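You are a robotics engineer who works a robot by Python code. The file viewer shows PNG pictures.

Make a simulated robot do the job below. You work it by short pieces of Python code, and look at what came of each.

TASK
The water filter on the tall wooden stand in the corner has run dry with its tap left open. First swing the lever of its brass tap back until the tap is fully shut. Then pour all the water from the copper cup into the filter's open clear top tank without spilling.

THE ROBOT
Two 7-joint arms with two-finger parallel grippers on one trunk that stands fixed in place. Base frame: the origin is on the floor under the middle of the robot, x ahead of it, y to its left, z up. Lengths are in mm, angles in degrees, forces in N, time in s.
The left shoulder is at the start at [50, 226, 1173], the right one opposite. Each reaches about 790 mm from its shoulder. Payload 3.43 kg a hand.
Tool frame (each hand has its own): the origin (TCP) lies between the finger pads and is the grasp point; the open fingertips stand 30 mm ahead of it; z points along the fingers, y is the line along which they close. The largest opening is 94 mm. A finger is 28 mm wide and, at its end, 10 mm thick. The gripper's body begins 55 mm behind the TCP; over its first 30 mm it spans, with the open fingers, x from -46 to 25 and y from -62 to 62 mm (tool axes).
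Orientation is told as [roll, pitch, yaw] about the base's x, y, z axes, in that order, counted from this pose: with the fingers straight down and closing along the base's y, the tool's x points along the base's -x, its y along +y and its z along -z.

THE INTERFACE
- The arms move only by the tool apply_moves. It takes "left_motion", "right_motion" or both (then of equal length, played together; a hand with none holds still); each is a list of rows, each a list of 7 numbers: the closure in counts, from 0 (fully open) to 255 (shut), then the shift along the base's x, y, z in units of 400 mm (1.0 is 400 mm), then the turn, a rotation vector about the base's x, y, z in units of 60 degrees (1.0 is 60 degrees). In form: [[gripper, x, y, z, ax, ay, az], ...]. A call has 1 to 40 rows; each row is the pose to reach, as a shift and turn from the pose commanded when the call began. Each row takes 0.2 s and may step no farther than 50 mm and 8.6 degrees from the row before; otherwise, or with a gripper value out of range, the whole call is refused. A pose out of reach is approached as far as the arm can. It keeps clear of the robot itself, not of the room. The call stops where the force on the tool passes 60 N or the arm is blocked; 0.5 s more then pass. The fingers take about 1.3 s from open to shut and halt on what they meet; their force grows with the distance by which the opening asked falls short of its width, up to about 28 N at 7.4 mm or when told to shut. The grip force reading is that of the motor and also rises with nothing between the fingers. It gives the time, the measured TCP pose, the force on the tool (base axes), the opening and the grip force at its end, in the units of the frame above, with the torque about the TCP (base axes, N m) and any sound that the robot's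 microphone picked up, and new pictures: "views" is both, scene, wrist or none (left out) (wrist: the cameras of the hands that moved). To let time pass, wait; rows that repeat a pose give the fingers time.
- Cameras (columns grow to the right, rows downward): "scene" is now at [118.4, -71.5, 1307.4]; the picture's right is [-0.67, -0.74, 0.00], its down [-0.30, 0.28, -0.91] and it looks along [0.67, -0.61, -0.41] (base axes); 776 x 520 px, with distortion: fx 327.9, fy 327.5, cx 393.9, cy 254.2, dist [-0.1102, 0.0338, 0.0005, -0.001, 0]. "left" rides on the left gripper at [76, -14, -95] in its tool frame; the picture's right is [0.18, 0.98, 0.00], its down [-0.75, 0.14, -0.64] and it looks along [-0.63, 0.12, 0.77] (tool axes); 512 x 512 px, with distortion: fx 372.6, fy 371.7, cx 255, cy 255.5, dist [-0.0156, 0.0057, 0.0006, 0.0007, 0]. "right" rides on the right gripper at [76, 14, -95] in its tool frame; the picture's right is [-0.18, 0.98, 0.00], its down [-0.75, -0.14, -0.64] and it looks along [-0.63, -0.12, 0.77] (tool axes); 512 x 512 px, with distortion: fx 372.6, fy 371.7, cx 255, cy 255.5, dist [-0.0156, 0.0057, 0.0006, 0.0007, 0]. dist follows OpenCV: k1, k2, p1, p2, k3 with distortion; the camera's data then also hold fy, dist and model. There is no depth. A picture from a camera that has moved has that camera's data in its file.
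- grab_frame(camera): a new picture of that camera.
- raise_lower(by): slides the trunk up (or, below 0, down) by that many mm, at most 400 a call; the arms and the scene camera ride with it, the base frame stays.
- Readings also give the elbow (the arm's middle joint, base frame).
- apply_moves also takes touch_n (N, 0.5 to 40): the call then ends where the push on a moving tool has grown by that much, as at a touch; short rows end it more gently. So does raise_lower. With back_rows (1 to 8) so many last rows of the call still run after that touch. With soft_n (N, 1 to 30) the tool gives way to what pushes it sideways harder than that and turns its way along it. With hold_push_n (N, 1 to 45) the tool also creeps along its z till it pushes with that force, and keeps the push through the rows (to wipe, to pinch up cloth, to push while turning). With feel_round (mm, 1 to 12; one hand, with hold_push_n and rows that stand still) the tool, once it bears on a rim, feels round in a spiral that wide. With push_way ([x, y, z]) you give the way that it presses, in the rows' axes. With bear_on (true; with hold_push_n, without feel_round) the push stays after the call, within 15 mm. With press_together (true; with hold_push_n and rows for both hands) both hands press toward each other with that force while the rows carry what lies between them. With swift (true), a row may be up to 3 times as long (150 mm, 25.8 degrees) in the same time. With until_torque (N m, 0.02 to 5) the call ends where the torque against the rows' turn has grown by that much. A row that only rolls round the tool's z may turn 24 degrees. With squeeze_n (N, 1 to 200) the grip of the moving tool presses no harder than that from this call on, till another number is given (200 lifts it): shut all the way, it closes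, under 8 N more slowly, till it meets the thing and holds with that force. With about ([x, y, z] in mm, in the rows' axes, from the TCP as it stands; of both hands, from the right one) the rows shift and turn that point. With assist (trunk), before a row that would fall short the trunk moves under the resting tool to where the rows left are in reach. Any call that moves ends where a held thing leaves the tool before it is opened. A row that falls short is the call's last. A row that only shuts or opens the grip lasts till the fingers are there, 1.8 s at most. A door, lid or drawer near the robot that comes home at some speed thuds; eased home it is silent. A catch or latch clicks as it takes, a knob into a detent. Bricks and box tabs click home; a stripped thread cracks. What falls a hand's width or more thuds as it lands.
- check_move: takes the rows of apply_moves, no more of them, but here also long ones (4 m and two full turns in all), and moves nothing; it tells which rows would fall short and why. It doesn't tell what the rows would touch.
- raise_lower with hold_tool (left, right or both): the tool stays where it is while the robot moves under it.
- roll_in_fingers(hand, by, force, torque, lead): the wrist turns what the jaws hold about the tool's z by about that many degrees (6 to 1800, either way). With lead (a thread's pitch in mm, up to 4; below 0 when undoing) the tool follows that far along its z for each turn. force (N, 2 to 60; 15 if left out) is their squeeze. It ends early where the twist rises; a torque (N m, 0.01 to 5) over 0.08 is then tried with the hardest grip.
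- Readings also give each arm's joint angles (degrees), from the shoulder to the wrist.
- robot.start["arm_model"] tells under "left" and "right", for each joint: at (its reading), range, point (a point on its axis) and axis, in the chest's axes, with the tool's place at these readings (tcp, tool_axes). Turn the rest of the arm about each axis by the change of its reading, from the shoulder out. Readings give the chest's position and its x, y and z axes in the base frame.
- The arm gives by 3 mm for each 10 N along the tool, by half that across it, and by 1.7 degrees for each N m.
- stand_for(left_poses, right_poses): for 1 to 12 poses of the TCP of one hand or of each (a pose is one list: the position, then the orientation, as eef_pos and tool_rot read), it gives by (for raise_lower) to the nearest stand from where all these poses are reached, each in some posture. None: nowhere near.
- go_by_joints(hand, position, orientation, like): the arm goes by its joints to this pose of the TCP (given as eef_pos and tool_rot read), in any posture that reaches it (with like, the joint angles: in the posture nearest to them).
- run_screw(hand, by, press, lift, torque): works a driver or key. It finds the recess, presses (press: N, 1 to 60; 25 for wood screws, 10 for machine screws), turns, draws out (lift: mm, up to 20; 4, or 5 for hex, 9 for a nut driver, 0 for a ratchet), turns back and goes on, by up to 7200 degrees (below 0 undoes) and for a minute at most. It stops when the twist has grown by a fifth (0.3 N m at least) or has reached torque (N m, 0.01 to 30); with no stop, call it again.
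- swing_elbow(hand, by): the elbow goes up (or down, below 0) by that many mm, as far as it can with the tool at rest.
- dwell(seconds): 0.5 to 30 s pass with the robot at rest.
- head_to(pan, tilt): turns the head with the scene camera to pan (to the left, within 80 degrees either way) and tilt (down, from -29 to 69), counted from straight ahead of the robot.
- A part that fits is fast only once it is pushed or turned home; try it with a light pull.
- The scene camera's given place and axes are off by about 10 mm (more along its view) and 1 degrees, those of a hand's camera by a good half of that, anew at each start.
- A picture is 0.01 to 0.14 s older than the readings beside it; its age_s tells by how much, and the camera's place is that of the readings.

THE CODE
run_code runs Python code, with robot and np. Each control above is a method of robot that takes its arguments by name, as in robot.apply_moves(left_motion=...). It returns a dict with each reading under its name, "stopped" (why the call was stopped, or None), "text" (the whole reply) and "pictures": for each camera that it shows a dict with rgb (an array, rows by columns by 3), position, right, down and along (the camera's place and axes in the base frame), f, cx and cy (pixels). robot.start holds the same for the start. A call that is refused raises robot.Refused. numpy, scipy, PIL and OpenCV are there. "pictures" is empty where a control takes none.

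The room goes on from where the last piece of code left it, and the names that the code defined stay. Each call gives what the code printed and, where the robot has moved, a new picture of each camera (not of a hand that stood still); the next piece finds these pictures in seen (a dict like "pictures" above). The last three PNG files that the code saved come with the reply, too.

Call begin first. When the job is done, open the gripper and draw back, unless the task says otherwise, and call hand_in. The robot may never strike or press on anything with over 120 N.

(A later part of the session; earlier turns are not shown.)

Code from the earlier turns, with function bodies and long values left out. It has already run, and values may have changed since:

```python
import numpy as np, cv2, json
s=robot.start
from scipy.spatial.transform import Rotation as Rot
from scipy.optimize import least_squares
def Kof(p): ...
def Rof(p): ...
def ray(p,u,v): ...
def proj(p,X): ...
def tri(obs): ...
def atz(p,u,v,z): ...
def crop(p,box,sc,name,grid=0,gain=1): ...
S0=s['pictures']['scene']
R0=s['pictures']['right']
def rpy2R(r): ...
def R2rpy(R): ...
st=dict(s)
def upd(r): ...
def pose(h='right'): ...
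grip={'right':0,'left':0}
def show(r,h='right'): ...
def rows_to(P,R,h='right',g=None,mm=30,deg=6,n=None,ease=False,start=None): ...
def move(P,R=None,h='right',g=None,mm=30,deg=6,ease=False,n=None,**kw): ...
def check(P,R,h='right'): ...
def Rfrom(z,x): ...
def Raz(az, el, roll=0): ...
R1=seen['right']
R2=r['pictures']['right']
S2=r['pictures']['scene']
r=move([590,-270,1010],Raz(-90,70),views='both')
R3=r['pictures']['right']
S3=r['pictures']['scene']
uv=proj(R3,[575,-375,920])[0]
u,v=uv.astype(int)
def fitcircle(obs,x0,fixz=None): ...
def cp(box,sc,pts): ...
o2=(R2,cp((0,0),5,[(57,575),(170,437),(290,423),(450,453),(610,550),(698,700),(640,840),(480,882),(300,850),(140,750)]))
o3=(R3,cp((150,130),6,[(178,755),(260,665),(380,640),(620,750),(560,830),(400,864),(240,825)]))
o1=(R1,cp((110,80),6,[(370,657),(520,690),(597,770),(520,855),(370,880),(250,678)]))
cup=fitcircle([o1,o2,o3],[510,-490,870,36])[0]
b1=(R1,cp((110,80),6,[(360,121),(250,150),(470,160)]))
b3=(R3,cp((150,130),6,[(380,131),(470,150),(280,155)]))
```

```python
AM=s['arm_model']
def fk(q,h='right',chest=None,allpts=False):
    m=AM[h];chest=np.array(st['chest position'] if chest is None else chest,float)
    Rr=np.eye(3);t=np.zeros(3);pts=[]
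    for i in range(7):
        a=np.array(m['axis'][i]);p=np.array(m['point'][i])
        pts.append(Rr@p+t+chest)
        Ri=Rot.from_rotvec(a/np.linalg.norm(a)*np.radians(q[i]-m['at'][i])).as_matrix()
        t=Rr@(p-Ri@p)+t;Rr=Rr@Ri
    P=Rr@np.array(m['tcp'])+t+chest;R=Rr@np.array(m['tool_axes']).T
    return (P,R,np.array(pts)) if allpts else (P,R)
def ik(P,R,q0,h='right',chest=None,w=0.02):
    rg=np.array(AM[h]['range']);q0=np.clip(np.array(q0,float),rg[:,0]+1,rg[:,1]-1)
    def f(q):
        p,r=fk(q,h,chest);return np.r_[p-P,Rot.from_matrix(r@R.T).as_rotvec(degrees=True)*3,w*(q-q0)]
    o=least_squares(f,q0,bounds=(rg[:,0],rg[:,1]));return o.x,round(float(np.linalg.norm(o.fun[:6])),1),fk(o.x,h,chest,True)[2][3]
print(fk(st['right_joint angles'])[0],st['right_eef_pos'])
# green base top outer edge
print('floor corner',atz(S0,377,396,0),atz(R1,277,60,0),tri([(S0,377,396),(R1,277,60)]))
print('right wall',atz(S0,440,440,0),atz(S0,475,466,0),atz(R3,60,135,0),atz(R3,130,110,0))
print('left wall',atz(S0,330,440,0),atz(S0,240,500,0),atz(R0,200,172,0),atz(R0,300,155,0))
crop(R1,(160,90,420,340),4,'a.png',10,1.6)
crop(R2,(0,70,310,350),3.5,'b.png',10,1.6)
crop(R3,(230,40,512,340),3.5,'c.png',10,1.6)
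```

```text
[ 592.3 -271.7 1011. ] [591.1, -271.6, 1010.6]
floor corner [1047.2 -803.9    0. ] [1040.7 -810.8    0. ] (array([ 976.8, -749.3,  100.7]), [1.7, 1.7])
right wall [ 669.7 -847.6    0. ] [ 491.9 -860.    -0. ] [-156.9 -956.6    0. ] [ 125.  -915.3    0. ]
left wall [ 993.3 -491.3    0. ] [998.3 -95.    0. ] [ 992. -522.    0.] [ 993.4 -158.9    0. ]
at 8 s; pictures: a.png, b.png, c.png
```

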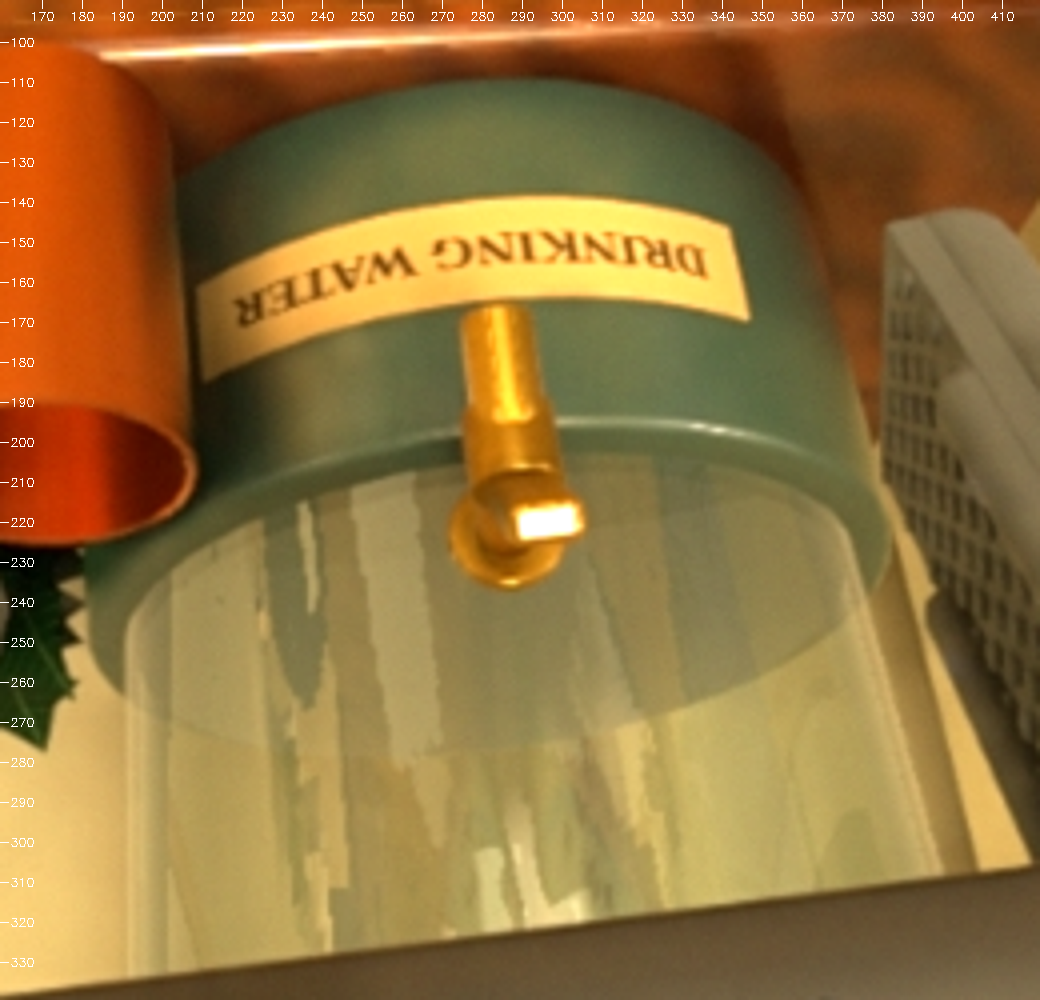

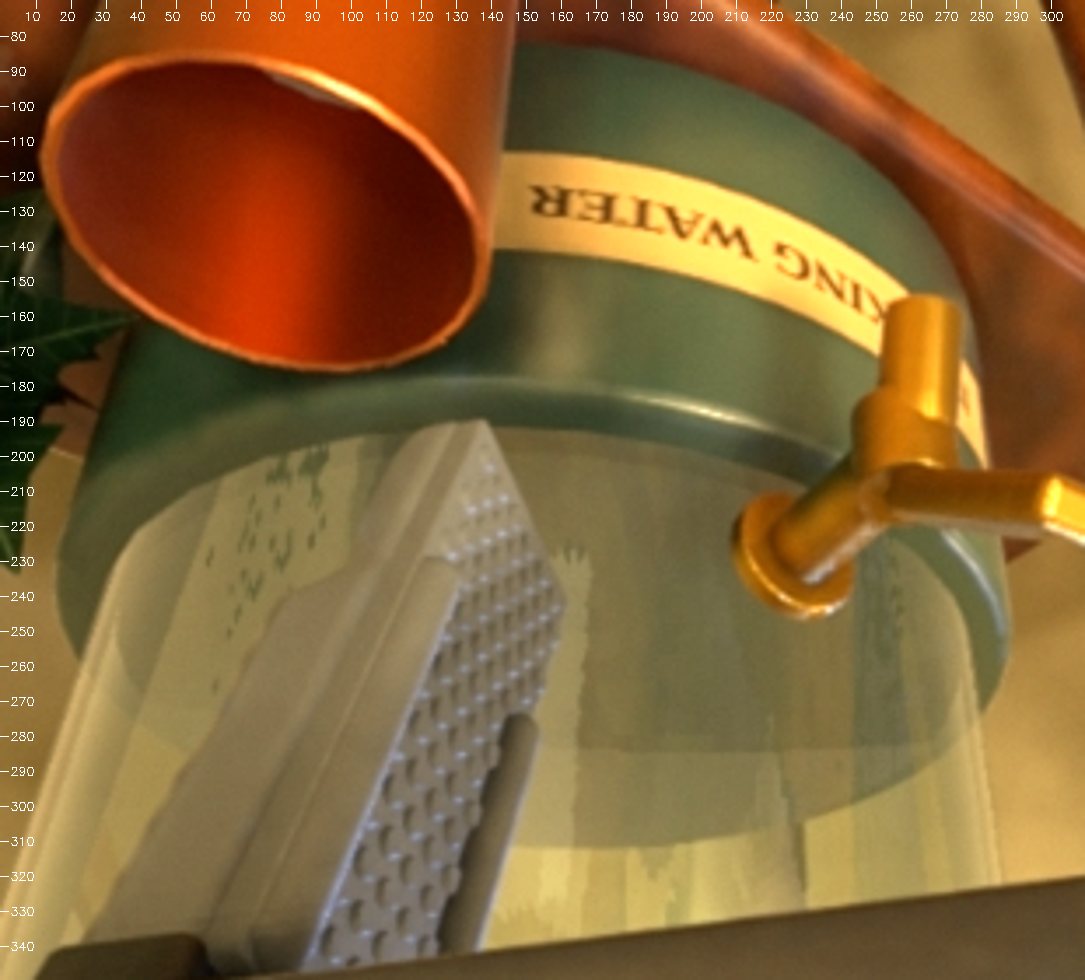

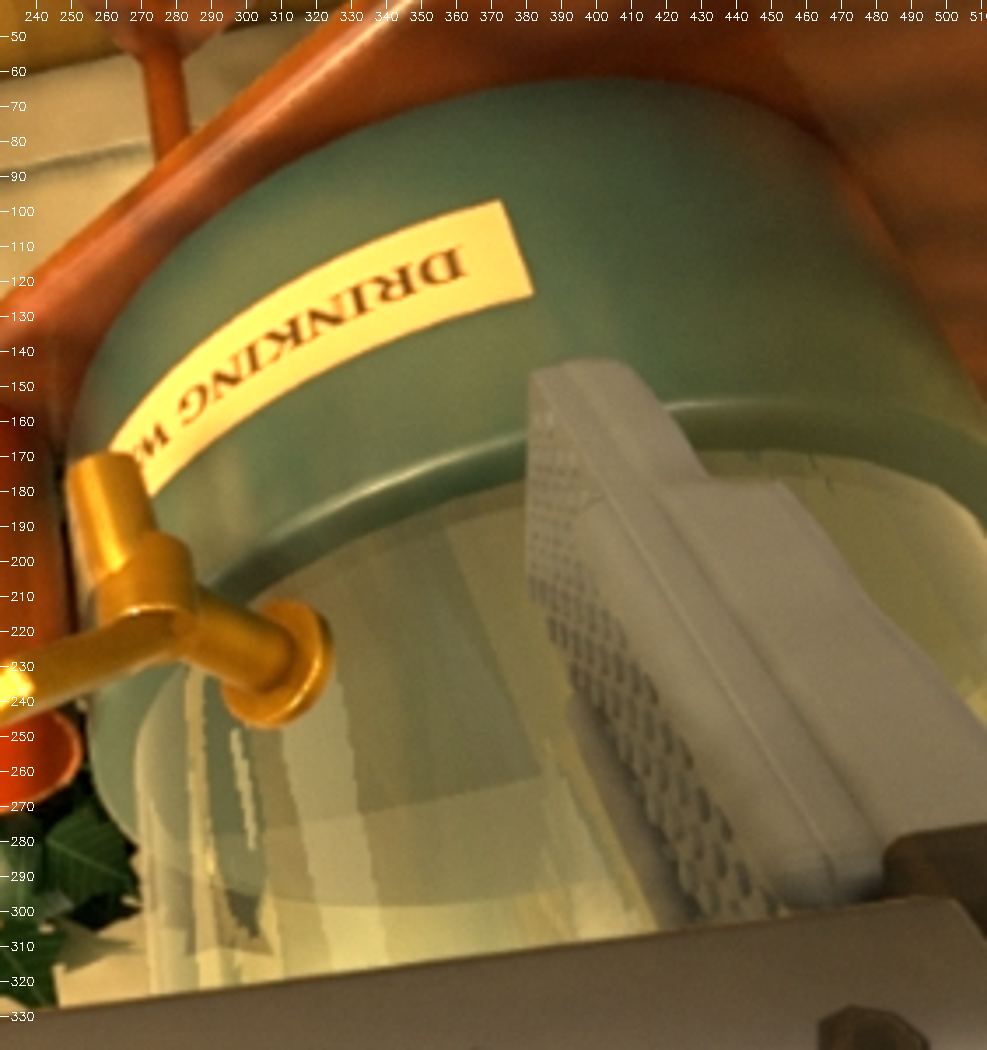

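```python
g1=(R1,cp((160,90),4,[(82,600),(100,675),(200,495),(350,437),(620,418),(800,455),(892,545),(800,650),(650,715),(450,755)]))
g2=(R2,cp((0,70),3.5,[(57,590),(150,460),(400,380),(600,378),(800,425),(1012,630),(900,790),(650,846)]))
g3=(R3,cp((230,40),3.5,[(92,750),(250,550),(400,475),(720,400),(900,412),(450,906),(130,835)]))
fc,e=fitcircle([g1,g2,g3],[690,-530,870,130]);print(fc,e)
h1=(R1,cp((160,90),4,[(200,165),(350,100),(520,78),(700,112),(780,170)]))
h3=(R3,cp((230,40),3.5,[(150,270),(350,135),(600,78),(780,110)]))
h2=(R2,cp((0,70),3.5,[(560,42),(750,78),(900,185)]))
print(fitcircle([h1,h2,h3],[690,-530,745,130]))
def Rh(az,el=0,roll=0): return Raz(az,el,180+roll)   # camera above
for q7 in (120,-170):
  q0=list(st['right_joint angles']);q0[6]=q7
  print('tap',ik([545,-338,925],Rh(-53,15),q0))
  print('cup',ik([518,-501,820],Rh(-15,15),q0),ik([518,-501,820],Rh(-15,0),q0))
  for roll in (0,60,120,-60,-120):
    print('pour',roll,ik([620,-500,1370],Rh(-20,0,roll),q0,chest=[0,0,1235]))
```

```text
[ 694.4 -529.6  870.7  137.1] [ 3.4  0.9  2.6  3.1  0.1 -1.3  0.4 -1.4 -1.1  0.1 -0.  -2.9 -0.4  1.9  2.8  1.5  1.9  0.2 -1.5 -2.7 -3.1 -1.3  0.5  0.4 -1.1]
(array([ 694. , -532. ,  757.6,  142.9]), array([-0.6,  0.4,  0.8,  0.6, -1.2, -0.9,  2.9,  0.8, -1.6, -1.5, -0.6,  0.9]))
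tap (array([  87.8,   34.8, -126.8,   94.3, -158.2,   99.5,  133.5]), 0.0, array([ 308.8, -386.3, 1155.9]))
cup (array([  -2.5,   30. ,    9.3,   80.9, -164. ,    9.6,   14.6]), 0.1, array([  59.1, -380.5,  915.8])) (array([  -0.6,   25.5,   10.1,   71.2, -164. ,  -13.4,    9.6]), 0.0, array([  67.8, -359.8,  905.1]))
pour 0 (array([ 110.8,   69.1,  -92.3,   86.2, -152.4,   41.2,   62.8]), 0.0, array([ 169.3, -502.2, 1279.4]))
pour 60 (array([ 100.1,   68.7,  -78.1,   86.2, -152.7,   43.1,  117.5]), 0.0, array([ 175.7, -501.6, 1261.6]))
pour 120 (array([  88.4,   67.1,  -62.1,   86.2, -153.2,   45.3,  171.4]), 0.0, array([ 184.5, -498.7, 1240.6]))
pour -60 (array([ 123.9,   68.1, -109.9,   86.2, -152.5,   38.9,    9.8]), 0.0, array([ 162.3, -500.5, 1302.3]))
pour -120 (array([ 148.2,   59.4, -147. ,   86.2, -155.5,   32.7,  -28.5]), 0.0, array([ 150.6, -481.6, 1365.5]))
tap (array([  94.9,   21.7, -147. ,   97.6, -145.7,  101.1, -172. ]), 113.8, array([ 337.6, -328.2, 1185.7]))
cup (array([  69.3,   29.7, -147. ,   61.2, -164. ,   82. , -172. ]), 168.1, array([ 296.9, -366.8, 1066.9])) (array([  59.4,   23.6, -147. ,   42.9, -164. ,   86.6, -172. ]), 152.0, array([ 285.8, -337.6, 1019.7]))
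pour 0 (array([ 127.3,   36.3, -147. ,   73.1, -164. ,   66.8, -172. ]), 230.3, array([ 260. , -396.7, 1374. ]))
pour 60 (array([ 140.6,   50.5, -147. ,   82.1, -164. ,   43.2, -172. ]), 74.8, array([ 190.9, -453.2, 1380.1]))
pour 120 (array([ 120.8,   68.5, -105.7,   86.2, -152.5,   39.5, -172. ]), 0.0, array([ 163.9, -501.2, 1296.6]))
pour -60 (array([  60.2,   38.9,   -1.4,   86.2, -164. ,   58. ,  -48.5]), 0.1, array([ 265.4, -415.9, 1134.6]))
pour -120 (array([  71.3,   60.5,  -35.7,   86.2, -155.4,   49.7,  -81.2]), 0.0, array([ 206.4, -484.3, 1199.3]))
at 8 s; pictures: none, as the robot has not moved
```

```python
r=move([480,-250,1000],Raz(-53,35),g=255)
r=move([480,-250,1000],Raz(-53,35,90),deg=8)
r=move([480,-250,1000],Raz(-53,35,180),deg=8)
hub=np.array([588.8,-395.9,908]); az_t=np.radians(-53); f_t=np.array([np.cos(az_t),np.sin(az_t),0]); l_t=np.array([-f_t[1],f_t[0],0]); up=np.array([0,0,1.])
P=hub-f_t*130+up*30
print(P)
r=move(P,Rh(-53,15),views='both')
```

```text
t 10.3 stopped None pos [479.9, -248.8, 999.2] rot [0.0, -55.3, -53.2] F [0.4, 0.0, 0.5] T [-0.01, 0.0, -0.03] w 0.0 gf 19.6 
  q [102.4, 34.6, -118.1, 114.3, -129.7, 105.2, -46.8] elb [307.8, -383.7, 1222.3] chest [-0.9, 0.6, 1178.5]
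t 13.0 stopped None pos [479.5, -249.2, 1000.3] rot [55.2, -0.1, -142.8] F [-0.9, 0.8, -0.4] T [-0.01, 0.0, -0.01] w 0.0 gf 20.3 
  q [101.7, 35.4, -116.8, 114.6, -130.4, 105.9, 42.1] elb [306.7, -385.8, 1220.4] chest [-0.9, -0.3, 1176.3]
t 15.8 stopped None pos [480.0, -251.3, 999.9] rot [-0.5, 55.0, 126.5] F [0.1, -0.6, -0.5] T [-0.01, 0.01, 0.0] w 0.0 gf 20.2 
  q [101.8, 35.4, -117.0, 114.4, -130.3, 105.4, 132.5] elb [303.8, -389.2, 1218.8] chest [-0.7, -0.5, 1176.6]
[ 510.6 -292.1  938. ]
t 16.9 stopped None pos [511.4, -292.2, 938.0] rot [0.8, 75.2, 127.7] F [0.0, 0.6, -0.5] T [0.02, -0.02, -0.01] w 0.0 gf 20.0 
  q [92.2, 29.0, -130.6, 102.2, -150.4, 107.7, 140.0] elb [323.0, -359.7, 1173.9] chest [-0.7, -0.5, 1176.6]
at 17 s; pictures: scene, right
```

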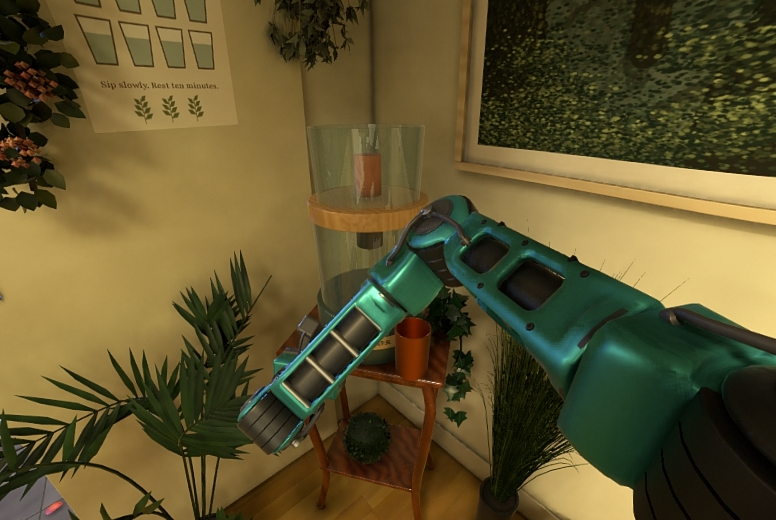

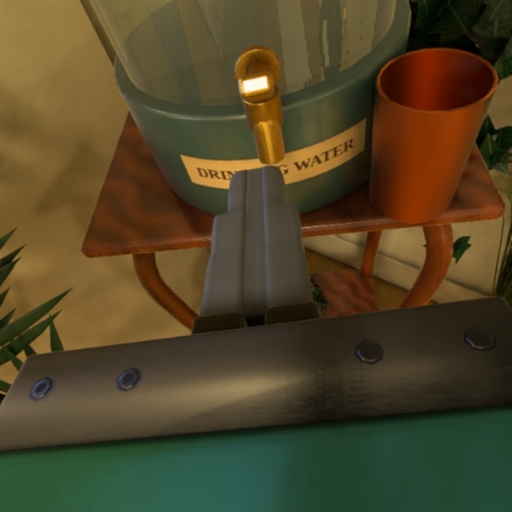

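```python
R4=r['pictures']['right'];S4=r['pictures']['scene']
P,R=pose()
print(proj(R4,[[562.4,-361.4,940.8],[588.8,-395.9,910.3],[616.3,-429.4,898.6],[583,-388,868.4]]))
print(proj(R4,[P+R@np.array(v) for v in ([14,0,30],[10,0,30],[14,10,30],[14,-10,30],[14,0,-30])]))
crop(R4,(200,30,320,230),6,'a.png',10,1.3)
crop(R4,(340,30,512,240),5,'b.png',10,1.3)
crop(R4,(60,110,390,270),3.5,'c.png',10,1.3)
```

```text
[[246.9  96.7]
 [253.6 102.3]
 [251.2  82.2]
 [265.2 166.7]]
[[248.  170.7]
 [250.1 180.2]
 [274.9 166.1]
 [221.7 175.2]
 [244.5 284.7]]
at 17 s; pictures: a.png, b.png, c.png
```

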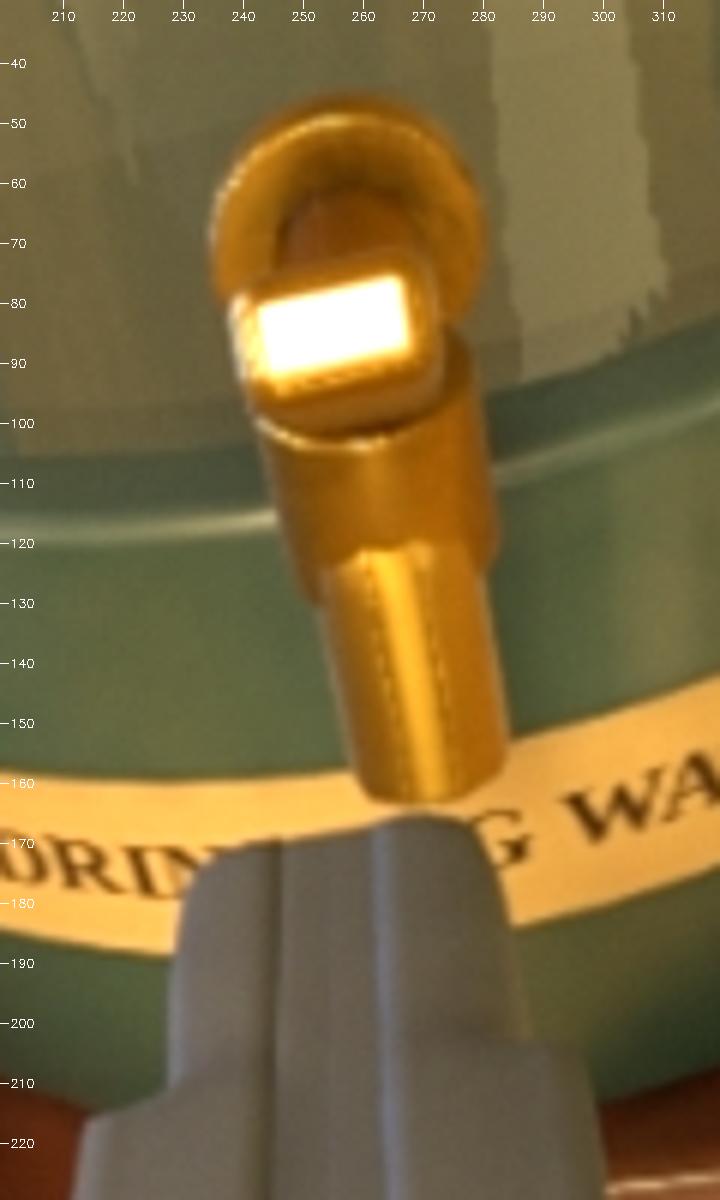

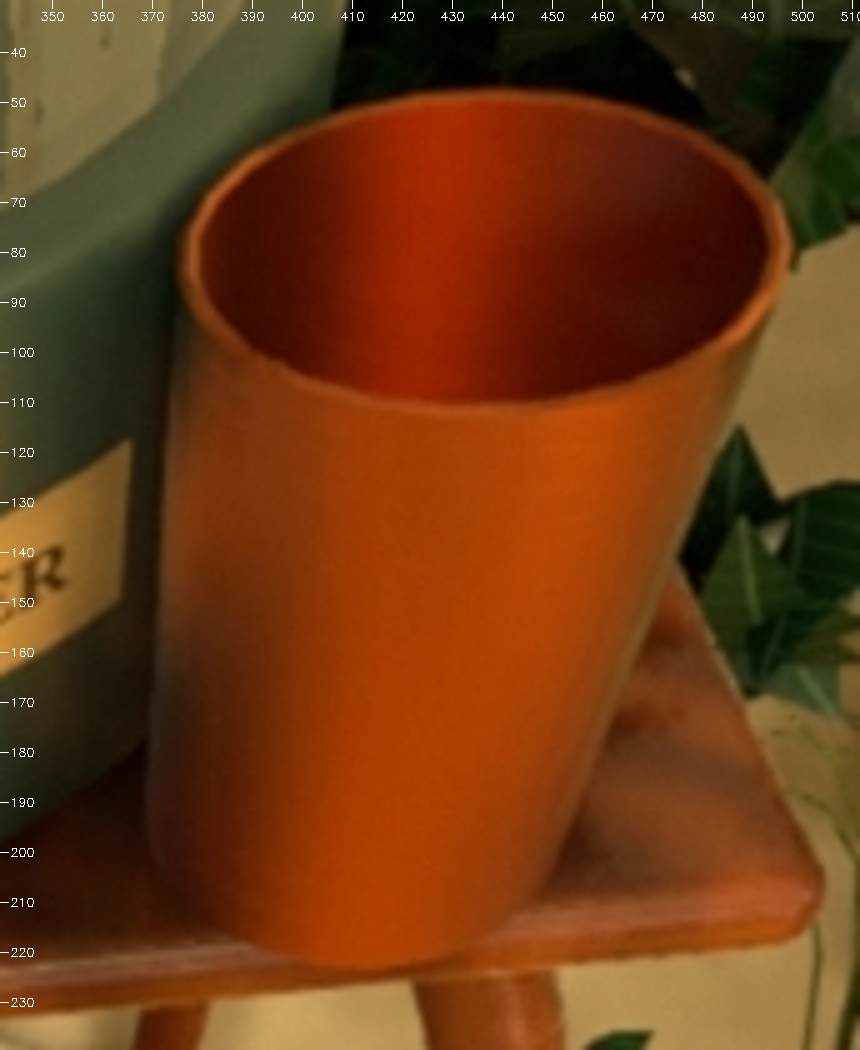

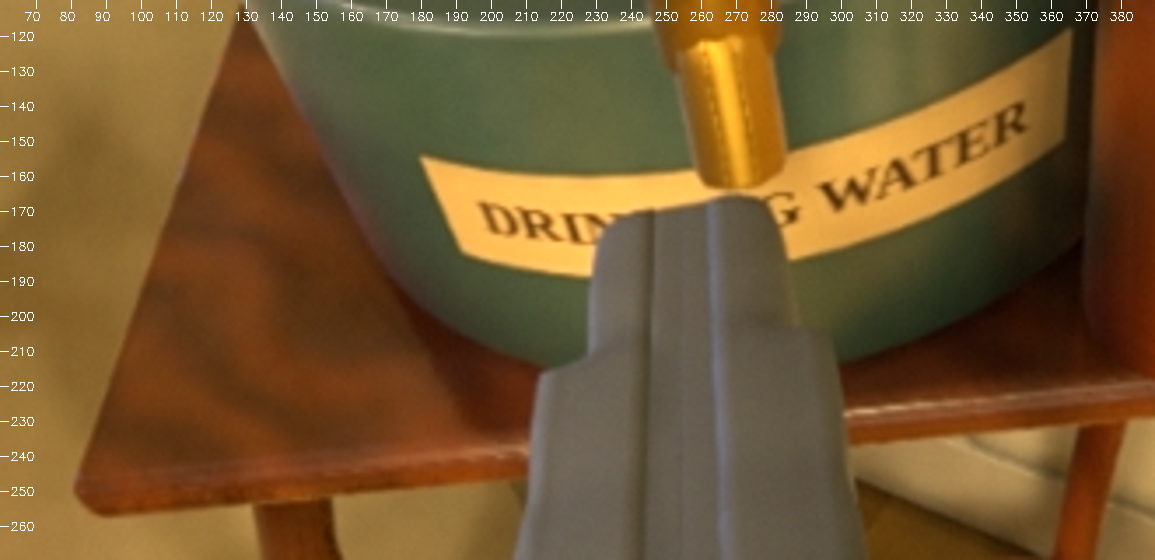

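```python
def corr(p,x):
    Rc=Rof(p).T; q=dict(p); Rn=Rc@Rot.from_rotvec(np.radians(x[3:6])).as_matrix()
    q['position']=np.array(p['position'])+Rc@x[:3]; q['right'],q['down'],q['along']=Rn.T; return q
feats={
'tip':[(R1,296.5,220),(R2,307,215),(R3,229.5,238),(R4,255,83.5),(S0,345.2,315.2)],
'flange':[(R1,286.5,222.5),(R2,227,227.5),(R3,309,229),(R4,257.5,69),(S0,358,308.5)],
'spout':[(R1,284,170),(R2,263.5,161),(R3,259,175),(R4,271.5,155),(S0,352.2,334.5)],
'lTL':[(R1,346.5,169.5),(R3,382,123.5),(R4,179.5,154),(S2,327.5,326)],
'lBL':[(R1,341.5,145.5),(R3,372.5,97),(R4,192,182),(S2,328.5,335.5)],
'lTR':[(R1,210.5,185),(R4,365.5,117),(R0,47.5,170)],
'lBR':[(R1,208.5,161),(R4,363.5,150),(R0,56,157.5)],
'cL':[(R1,451,87),(R2,363,178),(R0,252,244),(R4,82,250),(S0,276.5,353)],
'cR':[(R1,97,102),(R3,160,189),(R4,503,209),(S0,442.5,384)],
}
P4,RR4=pose()
def bundle():
    names=list(feats)
    X0=np.array([tri(feats[n])[0] for n in names])
    def f(x):
        out=[]
        for i,n in enumerate(names):
            X=x[12+3*i:15+3*i]
            for p,u,v in feats[n]:
                c=x[6:12] if p['rgb'].shape[1]>600 else x[:6]
                out+=list((proj(corr(p,c),X)[0]-[u,v])/1.2)
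        out+=list((proj(corr(R4,x[:6]),P4+RR4@[14,0,30])[0]-[254.5,168])/[1.5,5])
        out+=list(x[:3]/4)+list(x[3:6]/.6)+list(x[6:9]/8)+list(x[9:12]/1.)
        return np.array(out)
    o=least_squares(f,np.r_[np.zeros(12),X0.ravel()],loss='soft_l1')
    print(np.round(o.x[:12],2).tolist(),np.sqrt(np.mean(o.fun**2)))
    for i,n in enumerate(names): print(n,o.x[12+3*i:15+3*i])
    return o.x[:6],o.x[6:12]
cw,cs=bundle()
def C(p): return corr(p,cs if p['rgb'].shape[1]>600 else cw)
print('hub',tri([(C(R1),289,214.5),(C(R2),258.5,211),(C(R3),272,221),(C(R4),260,90)]))
o4=(R4,cp((340,30),5,[(182,265),(250,155),(480,88),(700,128),(793,250),(740,335),(480,416),(260,365)]))
cup,e=fitcircle([(C(p),q) for p,q in [o1,o2,o3,o4]],[510,-490,870,36]);print(cup,e)
print(fitcircle([(C(p),q) for p,q in [g1,g2,g3]],[690,-530,870,130]))
```

```text
[-2.45, 1.62, -6.18, -0.68, -0.12, 0.58, 3.19, -0.57, -2.48, -0.02, 0.78, 0.24] 0.551142297366774
tip [ 559.8 -362.5  945.9]
flange [ 613.7 -431.8  904.5]
spout [ 580.7 -389.6  873.6]
lTL [ 687.5 -394.9  836. ]
lBL [ 687.5 -394.7  801.9]
lTR [ 556.5 -487.   841.7]
lBR [ 559.5 -494.8  801. ]
cL [ 786.9 -292.8  748.1]
cR [ 434.  -524.5  745.1]
hub (array([ 586.4, -397.7,  915.6]), [2.0, 0.5, 1.5, 0.3])
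[ 514.4 -501.9  875.4   39.7] [-0.1 -0.9 -0.3  0.9  1.1 -0.7 -0.6 -0.4 -0.7  0.1  0.3 -0.   0.3  0.   0.8  0.7 -0.4  0.5  0.4  0.1  0.8  0.2 -1.3 -0.8 -1.3 -0.6 -0.1  0.8  0.8
  1.3  0.4]
(array([ 692.5, -532.6,  877.5,  139.2]), array([ 3.2,  0.7,  2.8,  3.2, -0.4, -2.6, -0.4, -0.2,  0.4,  1.3, -1.3, -2.6,  0. ,  1.8,  1.9, -0.6,  2.2,  0.9, -1.2, -1.2, -1.5, -0.3,  0.6,
        1.4, -1.1]))
at 17 s; pictures: none, as the robot has not moved
```

```python
hub=np.array([586.4,-397.7,915.0])
Rt=Rh(-53,15)
def E(th,r_=42,d=4.5):
    t=np.radians(th);return hub+r_*(-f_t*np.sin(t)+up*np.cos(t))+d*(-f_t*np.cos(t)-up*np.sin(t))
def Ptap(th,**k): return E(th,**k)-Rt@np.array([14,0,30.])
print(Ptap(72))
r=move(Ptap(72)-f_t*30,Rt,mm=12)
r=move(Ptap(72),Rt,mm=5,touch_n=4,views='both')
R5=r['pictures']['right']
crop(R5,(170,40,340,260),5,'a.png',10,1.3)
```

```text
[ 541.9 -338.7  917.9]
t 17.8 stopped None pos [524.9, -314.8, 919.0] rot [0.5, 75.1, 127.6] F [-0.5, 0.1, 0.4] T [0.01, 0.03, -0.01] w 0.0 gf 20.0 
  q [90.7, 29.8, -133.2, 97.5, -152.2, 102.3, 140.6] elb [322.5, -364.6, 1166.1] chest [-0.0, 0.8, 1178.3]
t 19.5 stopped None pos [540.7, -337.9, 917.2] rot [0.6, 75.0, 127.7] F [0.3, -0.8, 0.7] T [0.03, -0.03, -0.01] w 0.0 gf 19.4 
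  q [91.1, 31.7, -134.0, 94.0, -153.7, 97.5, 138.6] elb [315.5, -371.1, 1166.9] chest [-0.0, 0.9, 1178.2]
at 20 s; pictures: scene, right, a.png
```

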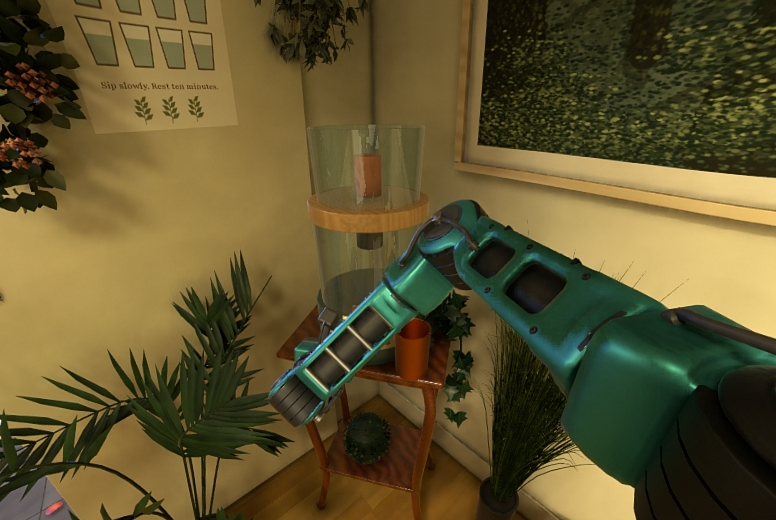

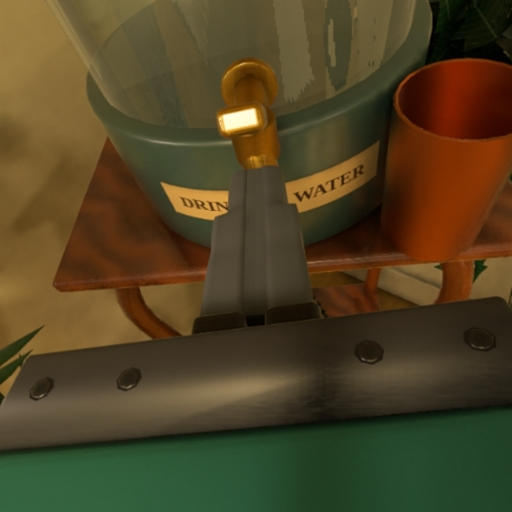

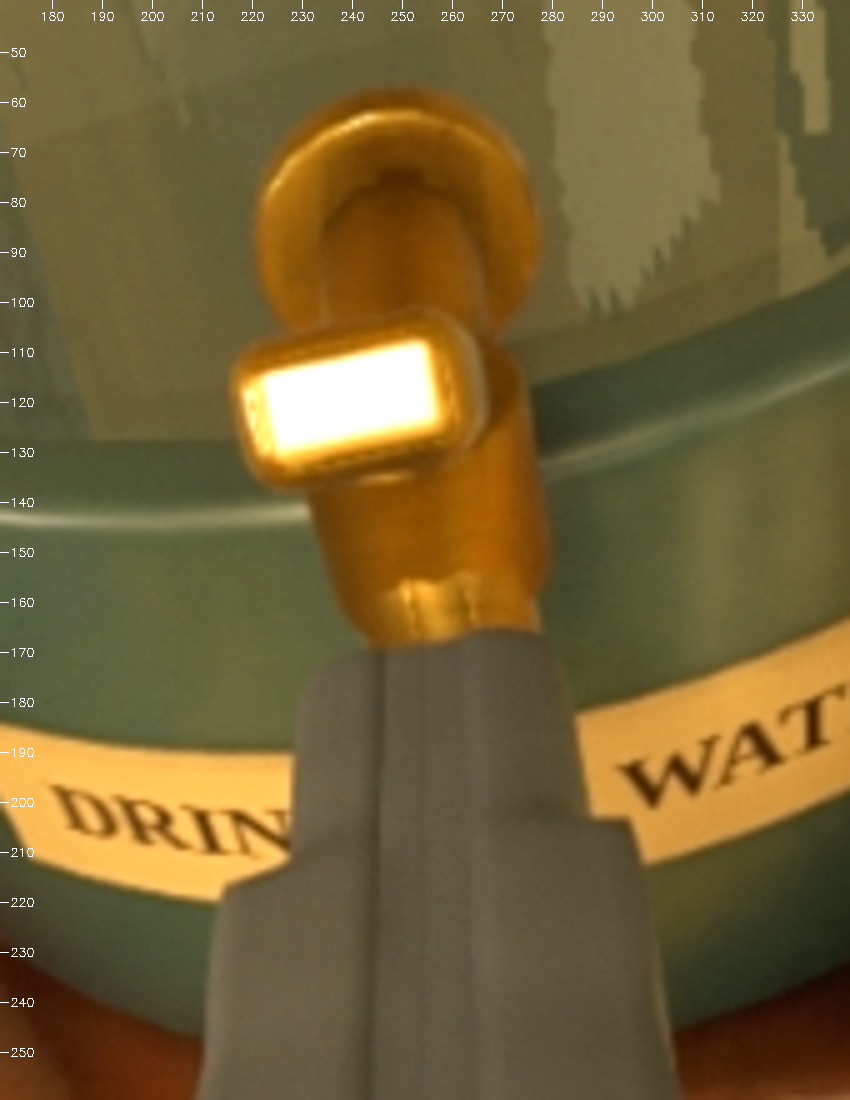

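```python
print(proj(C(R5),[[559.8,-362.5,945.9],[613.7,-431.8,904.5]]))
def path(Ps,Rs,h='right',g=None,start=None):
    p0,R0_=pose(h) if start is None else start; g=grip[h] if g is None else g
    return [[g]+list((np.array(P)-p0)/400)+list(Rot.from_matrix(R@R0_.T).as_rotvec(degrees=True)/60) for P,R in zip(Ps,Rs)]
def arc(ths,**kw):
    rows=path([Ptap(t) for t in ths],[Rt]*len(ths))
    r=upd(robot.apply_moves(right_motion=rows,**kw));show(r)
    P,R=pose();e=P+R@np.array([14,0,30.])-hub
    print('edge: back',-e@f_t,'side',e@l_t,'up',e[2],'F along',np.array(r['right_wrist_force'])@f_t, [l for l in r['text'].split('\n') if 'sound' in l or 'heard' in l])
    return r
r=arc(np.arange(68,47,-4),touch_n=8)
r=arc(np.arange(44,29,-3.5),touch_n=8,views='both')
print(r['text'])
```

```text
[[241.6 115.7]
 [249.8  84.5]]
t 21.0 stopped None pos [545.2, -345.5, 934.6] rot [-1.3, 74.8, 125.8] F [-0.1, -0.2, 0.3] T [0.02, -0.01, -0.02] w 0.0 gf 19.7 
  q [93.5, 33.4, -133.6, 95.3, -153.6, 96.8, 137.0] elb [310.6, -380.2, 1181.5] chest [-0.0, 0.9, 1178.2]
edge: back 33.862759722240284 side -1.491577695969056 up 25.246580114894527 F along 0.09954559969425375 []
t 22.4 stopped None pos [553.1, -352.9, 943.2] rot [0.4, 75.0, 127.4] F [0.1, 0.3, 0.8] T [0.02, -0.03, -0.02] w 0.0 gf 19.8 
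  q [94.6, 34.2, -133.5, 94.7, -153.5, 95.7, 135.1] elb [312.8, -385.1, 1185.5] chest [-0.1, 0.9, 1178.3]
edge: back 23.218108181092827 side 0.3849106699981206 up 33.95857943209819 F along -0.179409150698983 []
time: 22.4
left_eef_pos: [380.1, 225.9, 1296.7]
left_tool_rot: [0.0, 0.0, 0.1]
left_wrist_force: [0.4, -0.7, -0.2]
left_torque: [-0.02, 0.02, 0.02]
left_width: 93.8
left_gripper_force: 0.1
left_joint angles: [139.3, 43.6, -99.1, 89.7, -53.1, 114.5, -128.6]
left_elbow: [207.3, 420.6, 1351.8]
right_eef_pos: [553.1, -352.9, 943.2]
right_tool_rot: [0.4, 75.0, 127.4]
right_wrist_force: [0.1, 0.3, 0.8]
right_torque: [0.02, -0.03, -0.02]
right_width: 0.0
right_gripper_force: 19.8
right_joint angles: [94.6, 34.2, -133.5, 94.7, -153.5, 95.7, 135.1]
right_elbow: [312.8, -385.1, 1185.5]
right joints allow a turn about the tool's z of: [40.0, -310.0]
trunk travel left (down, up): [-205.0, 61.0]
chest position: [-0.1, 0.9, 1178.3]
chest axes: [[1.0, 0.0, 0.0001], [0.0, 1.0, 0.0], [-0.0001, 0.0, 1.0]]
head pan, tilt: [-42.4, 24.1]
at 22 s; pictures: scene, right
```

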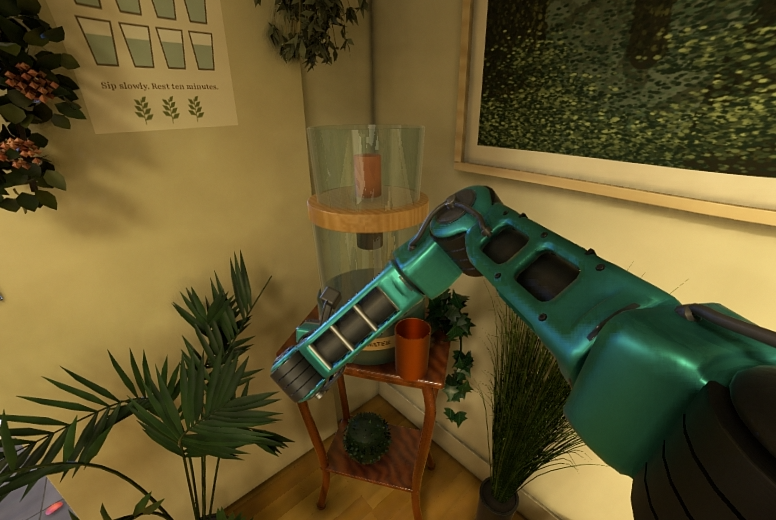

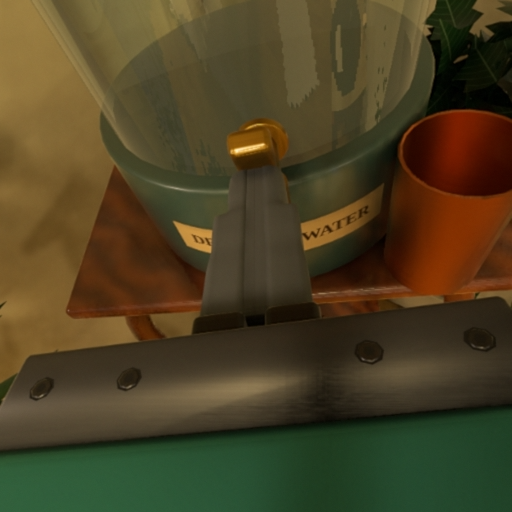

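```python
r=arc(np.arange(27,7,-3),touch_n=3.5)
if not r['stopped']:
    r=arc(np.arange(7.5,-6.1,-1.5),touch_n=3,views='both')
print(r['text'][:300])
```

```text
t 24.2 stopped None pos [560.2, -361.6, 950.2] rot [0.5, 75.0, 127.5] F [-0.4, 0.5, -0.4] T [0.01, -0.01, -0.01] w 0.0 gf 19.7 
  q [95.7, 35.3, -133.5, 94.0, -153.7, 94.0, 133.6] elb [304.2, -392.3, 1188.6] chest [-0.0, 0.9, 1178.2]
edge: back 11.997114224764443 side 0.823972137807047 up 40.9586858660565 F along -0.6400437642844657 []
t 26.0 stopped stopped in row 7 (right hand): the force on the tool changed by as much as was asked; the commanded pose now lies on the row's line, as far along as the tool got pos [562.0, -367.0, 950.4] rot [0.5, 75.0, 127.5] F [-0.4, 1.9, -0.1] T [-0.01, -0.01, -0.01] w 0.0 gf 19.5 
  q [95.8, 35.8, -133.6, 93.4, -154.0, 93.2, 133.2] elb [304.0, -391.2, 1192.7] chest [-0.1, 1.0, 1178.3]
edge: back 6.60121542883542 side -0.9882850691289096 up 41.15868586605643 F along -1.7581334783506757 []
time: 26.0
left_eef_pos: [380.2, 225.9, 1296.6]
left_tool_rot: [0.0, 0.0, 0.1]
left_wrist_force: [0.8, 0.6, 0.4]
left_torque: [-0.02, -0.03, 0.01]
left_width: 93.8
left_gripper_force: 0.1
left_joint angles: [139.3, 43.6, -99.1, 89.7, -53.1, 114.6, -128.6]
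left_elbow: [207.3, 420.6, 1351.8]
right_eef
at 26 s; pictures: scene, right
```

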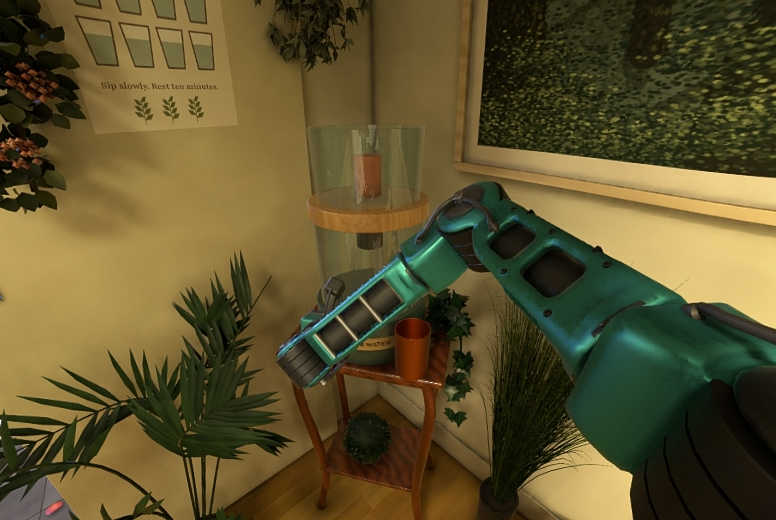

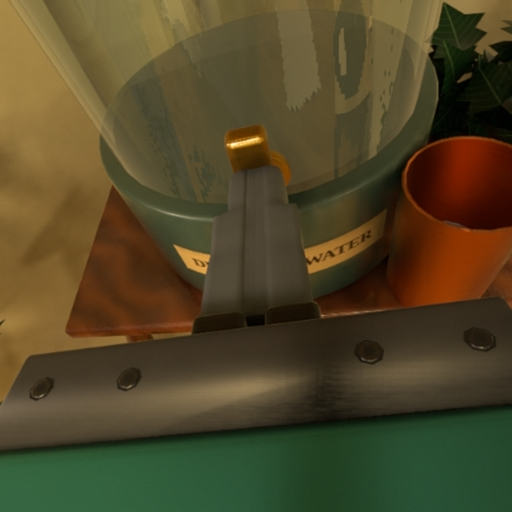

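```python
P,R=pose()
r=move(P+f_t*4,Rt,mm=0.7,touch_n=3.5)
P,R=pose();e=P+R@np.array([14,0,30.])-hub;print(-e@f_t,e[2])
r=upd(robot.dwell(seconds=0.6));show(r)
r=move(P-f_t*50,Rt,mm=10,views='both');R6=r['pictures']['right']
```

```text
t 27.4 stopped stopped in row 4 (right hand): the force on the tool changed by as much as was asked; the commanded pose now lies on the row's line, as far along as the tool got pos [562.0, -367.0, 950.5] rot [0.5, 75.0, 127.5] F [-0.5, 1.9, 0.9] T [0.02, -0.01, 0.04] w 0.0 gf 20.1 
  q [95.8, 35.8, -133.5, 93.4, -154.0, 93.2, 133.1] elb [304.0, -391.2, 1192.7] chest [-0.1, 1.0, 1178.3]
6.60121542883542 41.25868586605645
t 28.0 stopped None pos [562.0, -367.0, 950.5] rot [0.5, 75.0, 127.5] F [-1.3, 0.2, 0.6] T [0.0, -0.02, 0.03] w 0.0 gf 19.8 
  q [95.8, 35.8, -133.6, 93.5, -154.0, 93.2, 133.1] elb [304.0, -391.2, 1192.7] chest [-0.0, 0.9, 1178.2]
t 29.6 stopped None pos [532.9, -325.4, 951.4] rot [-0.7, 74.8, 126.2] F [0.5, -0.5, 0.4] T [0.0, 0.0, 0.02] w 0.0 gf 19.7 
  q [94.6, 33.4, -131.3, 100.0, -152.4, 101.9, 136.3] elb [315.2, -379.7, 1185.0] chest [-0.0, 0.9, 1178.2]
at 30 s; pictures: scene, right
```

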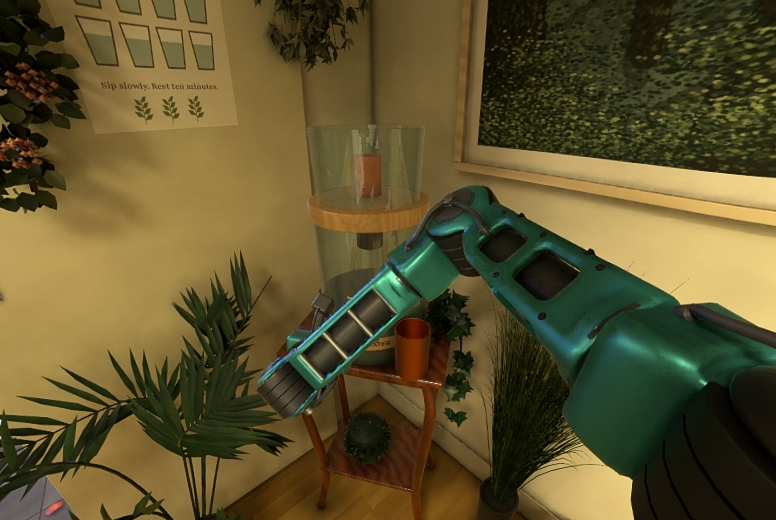

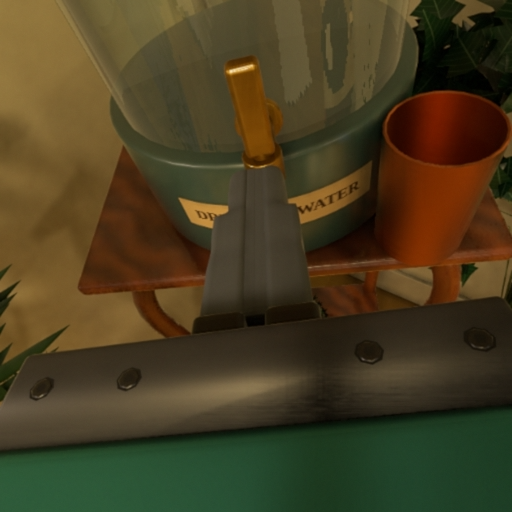

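```python
r=move([480,-300,975],Rh(-45,15),mm=20)
r=move([450,-385,975],Rh(-5,12),g=0,mm=20,deg=5,views='both');R7=r['pictures']['right']
a=proj(C(R7),[hub,hub+up*53.5]);print(a)
u,v=a.mean(0).astype(int)
crop(R7,(u-70,max(0,v-80),u+70,v+100),6,'a.png',10,1.3)
check([400,-482,840],Rh(-10,12))
```

```text
t 30.9 stopped None pos [479.5, -301.1, 973.7] rot [-1.4, 75.2, 133.6] F [0.9, 0.4, -0.5] T [-0.02, 0.02, 0.02] w 0.0 gf 19.6 
  q [98.9, 37.2, -134.4, 118.1, -157.2, 108.3, 138.9] elb [301.4, -400.1, 1205.1] chest [0.6, -0.0, 1181.3]
t 31.9 stopped None pos [473.1, -318.6, 975.0] rot [0.2, 75.7, 143.8] F [-0.1, 0.5, 0.5] T [-0.01, -0.04, 0.02] w 66.8 gf 0.8 
  q [107.0, 40.0, -146.2, 124.1, -164.3, 100.4, 141.1] elb [284.6, -411.5, 1230.5] chest [0.4, -0.3, 1176.9]
[[261.  135.4]
 [245.1  59.6]]
right hand would fall short: row 1, 2, 3, 4 (row 1: joint 3, 5 at its end (1 is at the shoulder); short by 55.0 mm and 6.0 degrees; another posture of the arm reaches the last pose; with assist the robot looks for a place from which the rows are in reach)
at 32 s; pictures: scene, right, a.png
```

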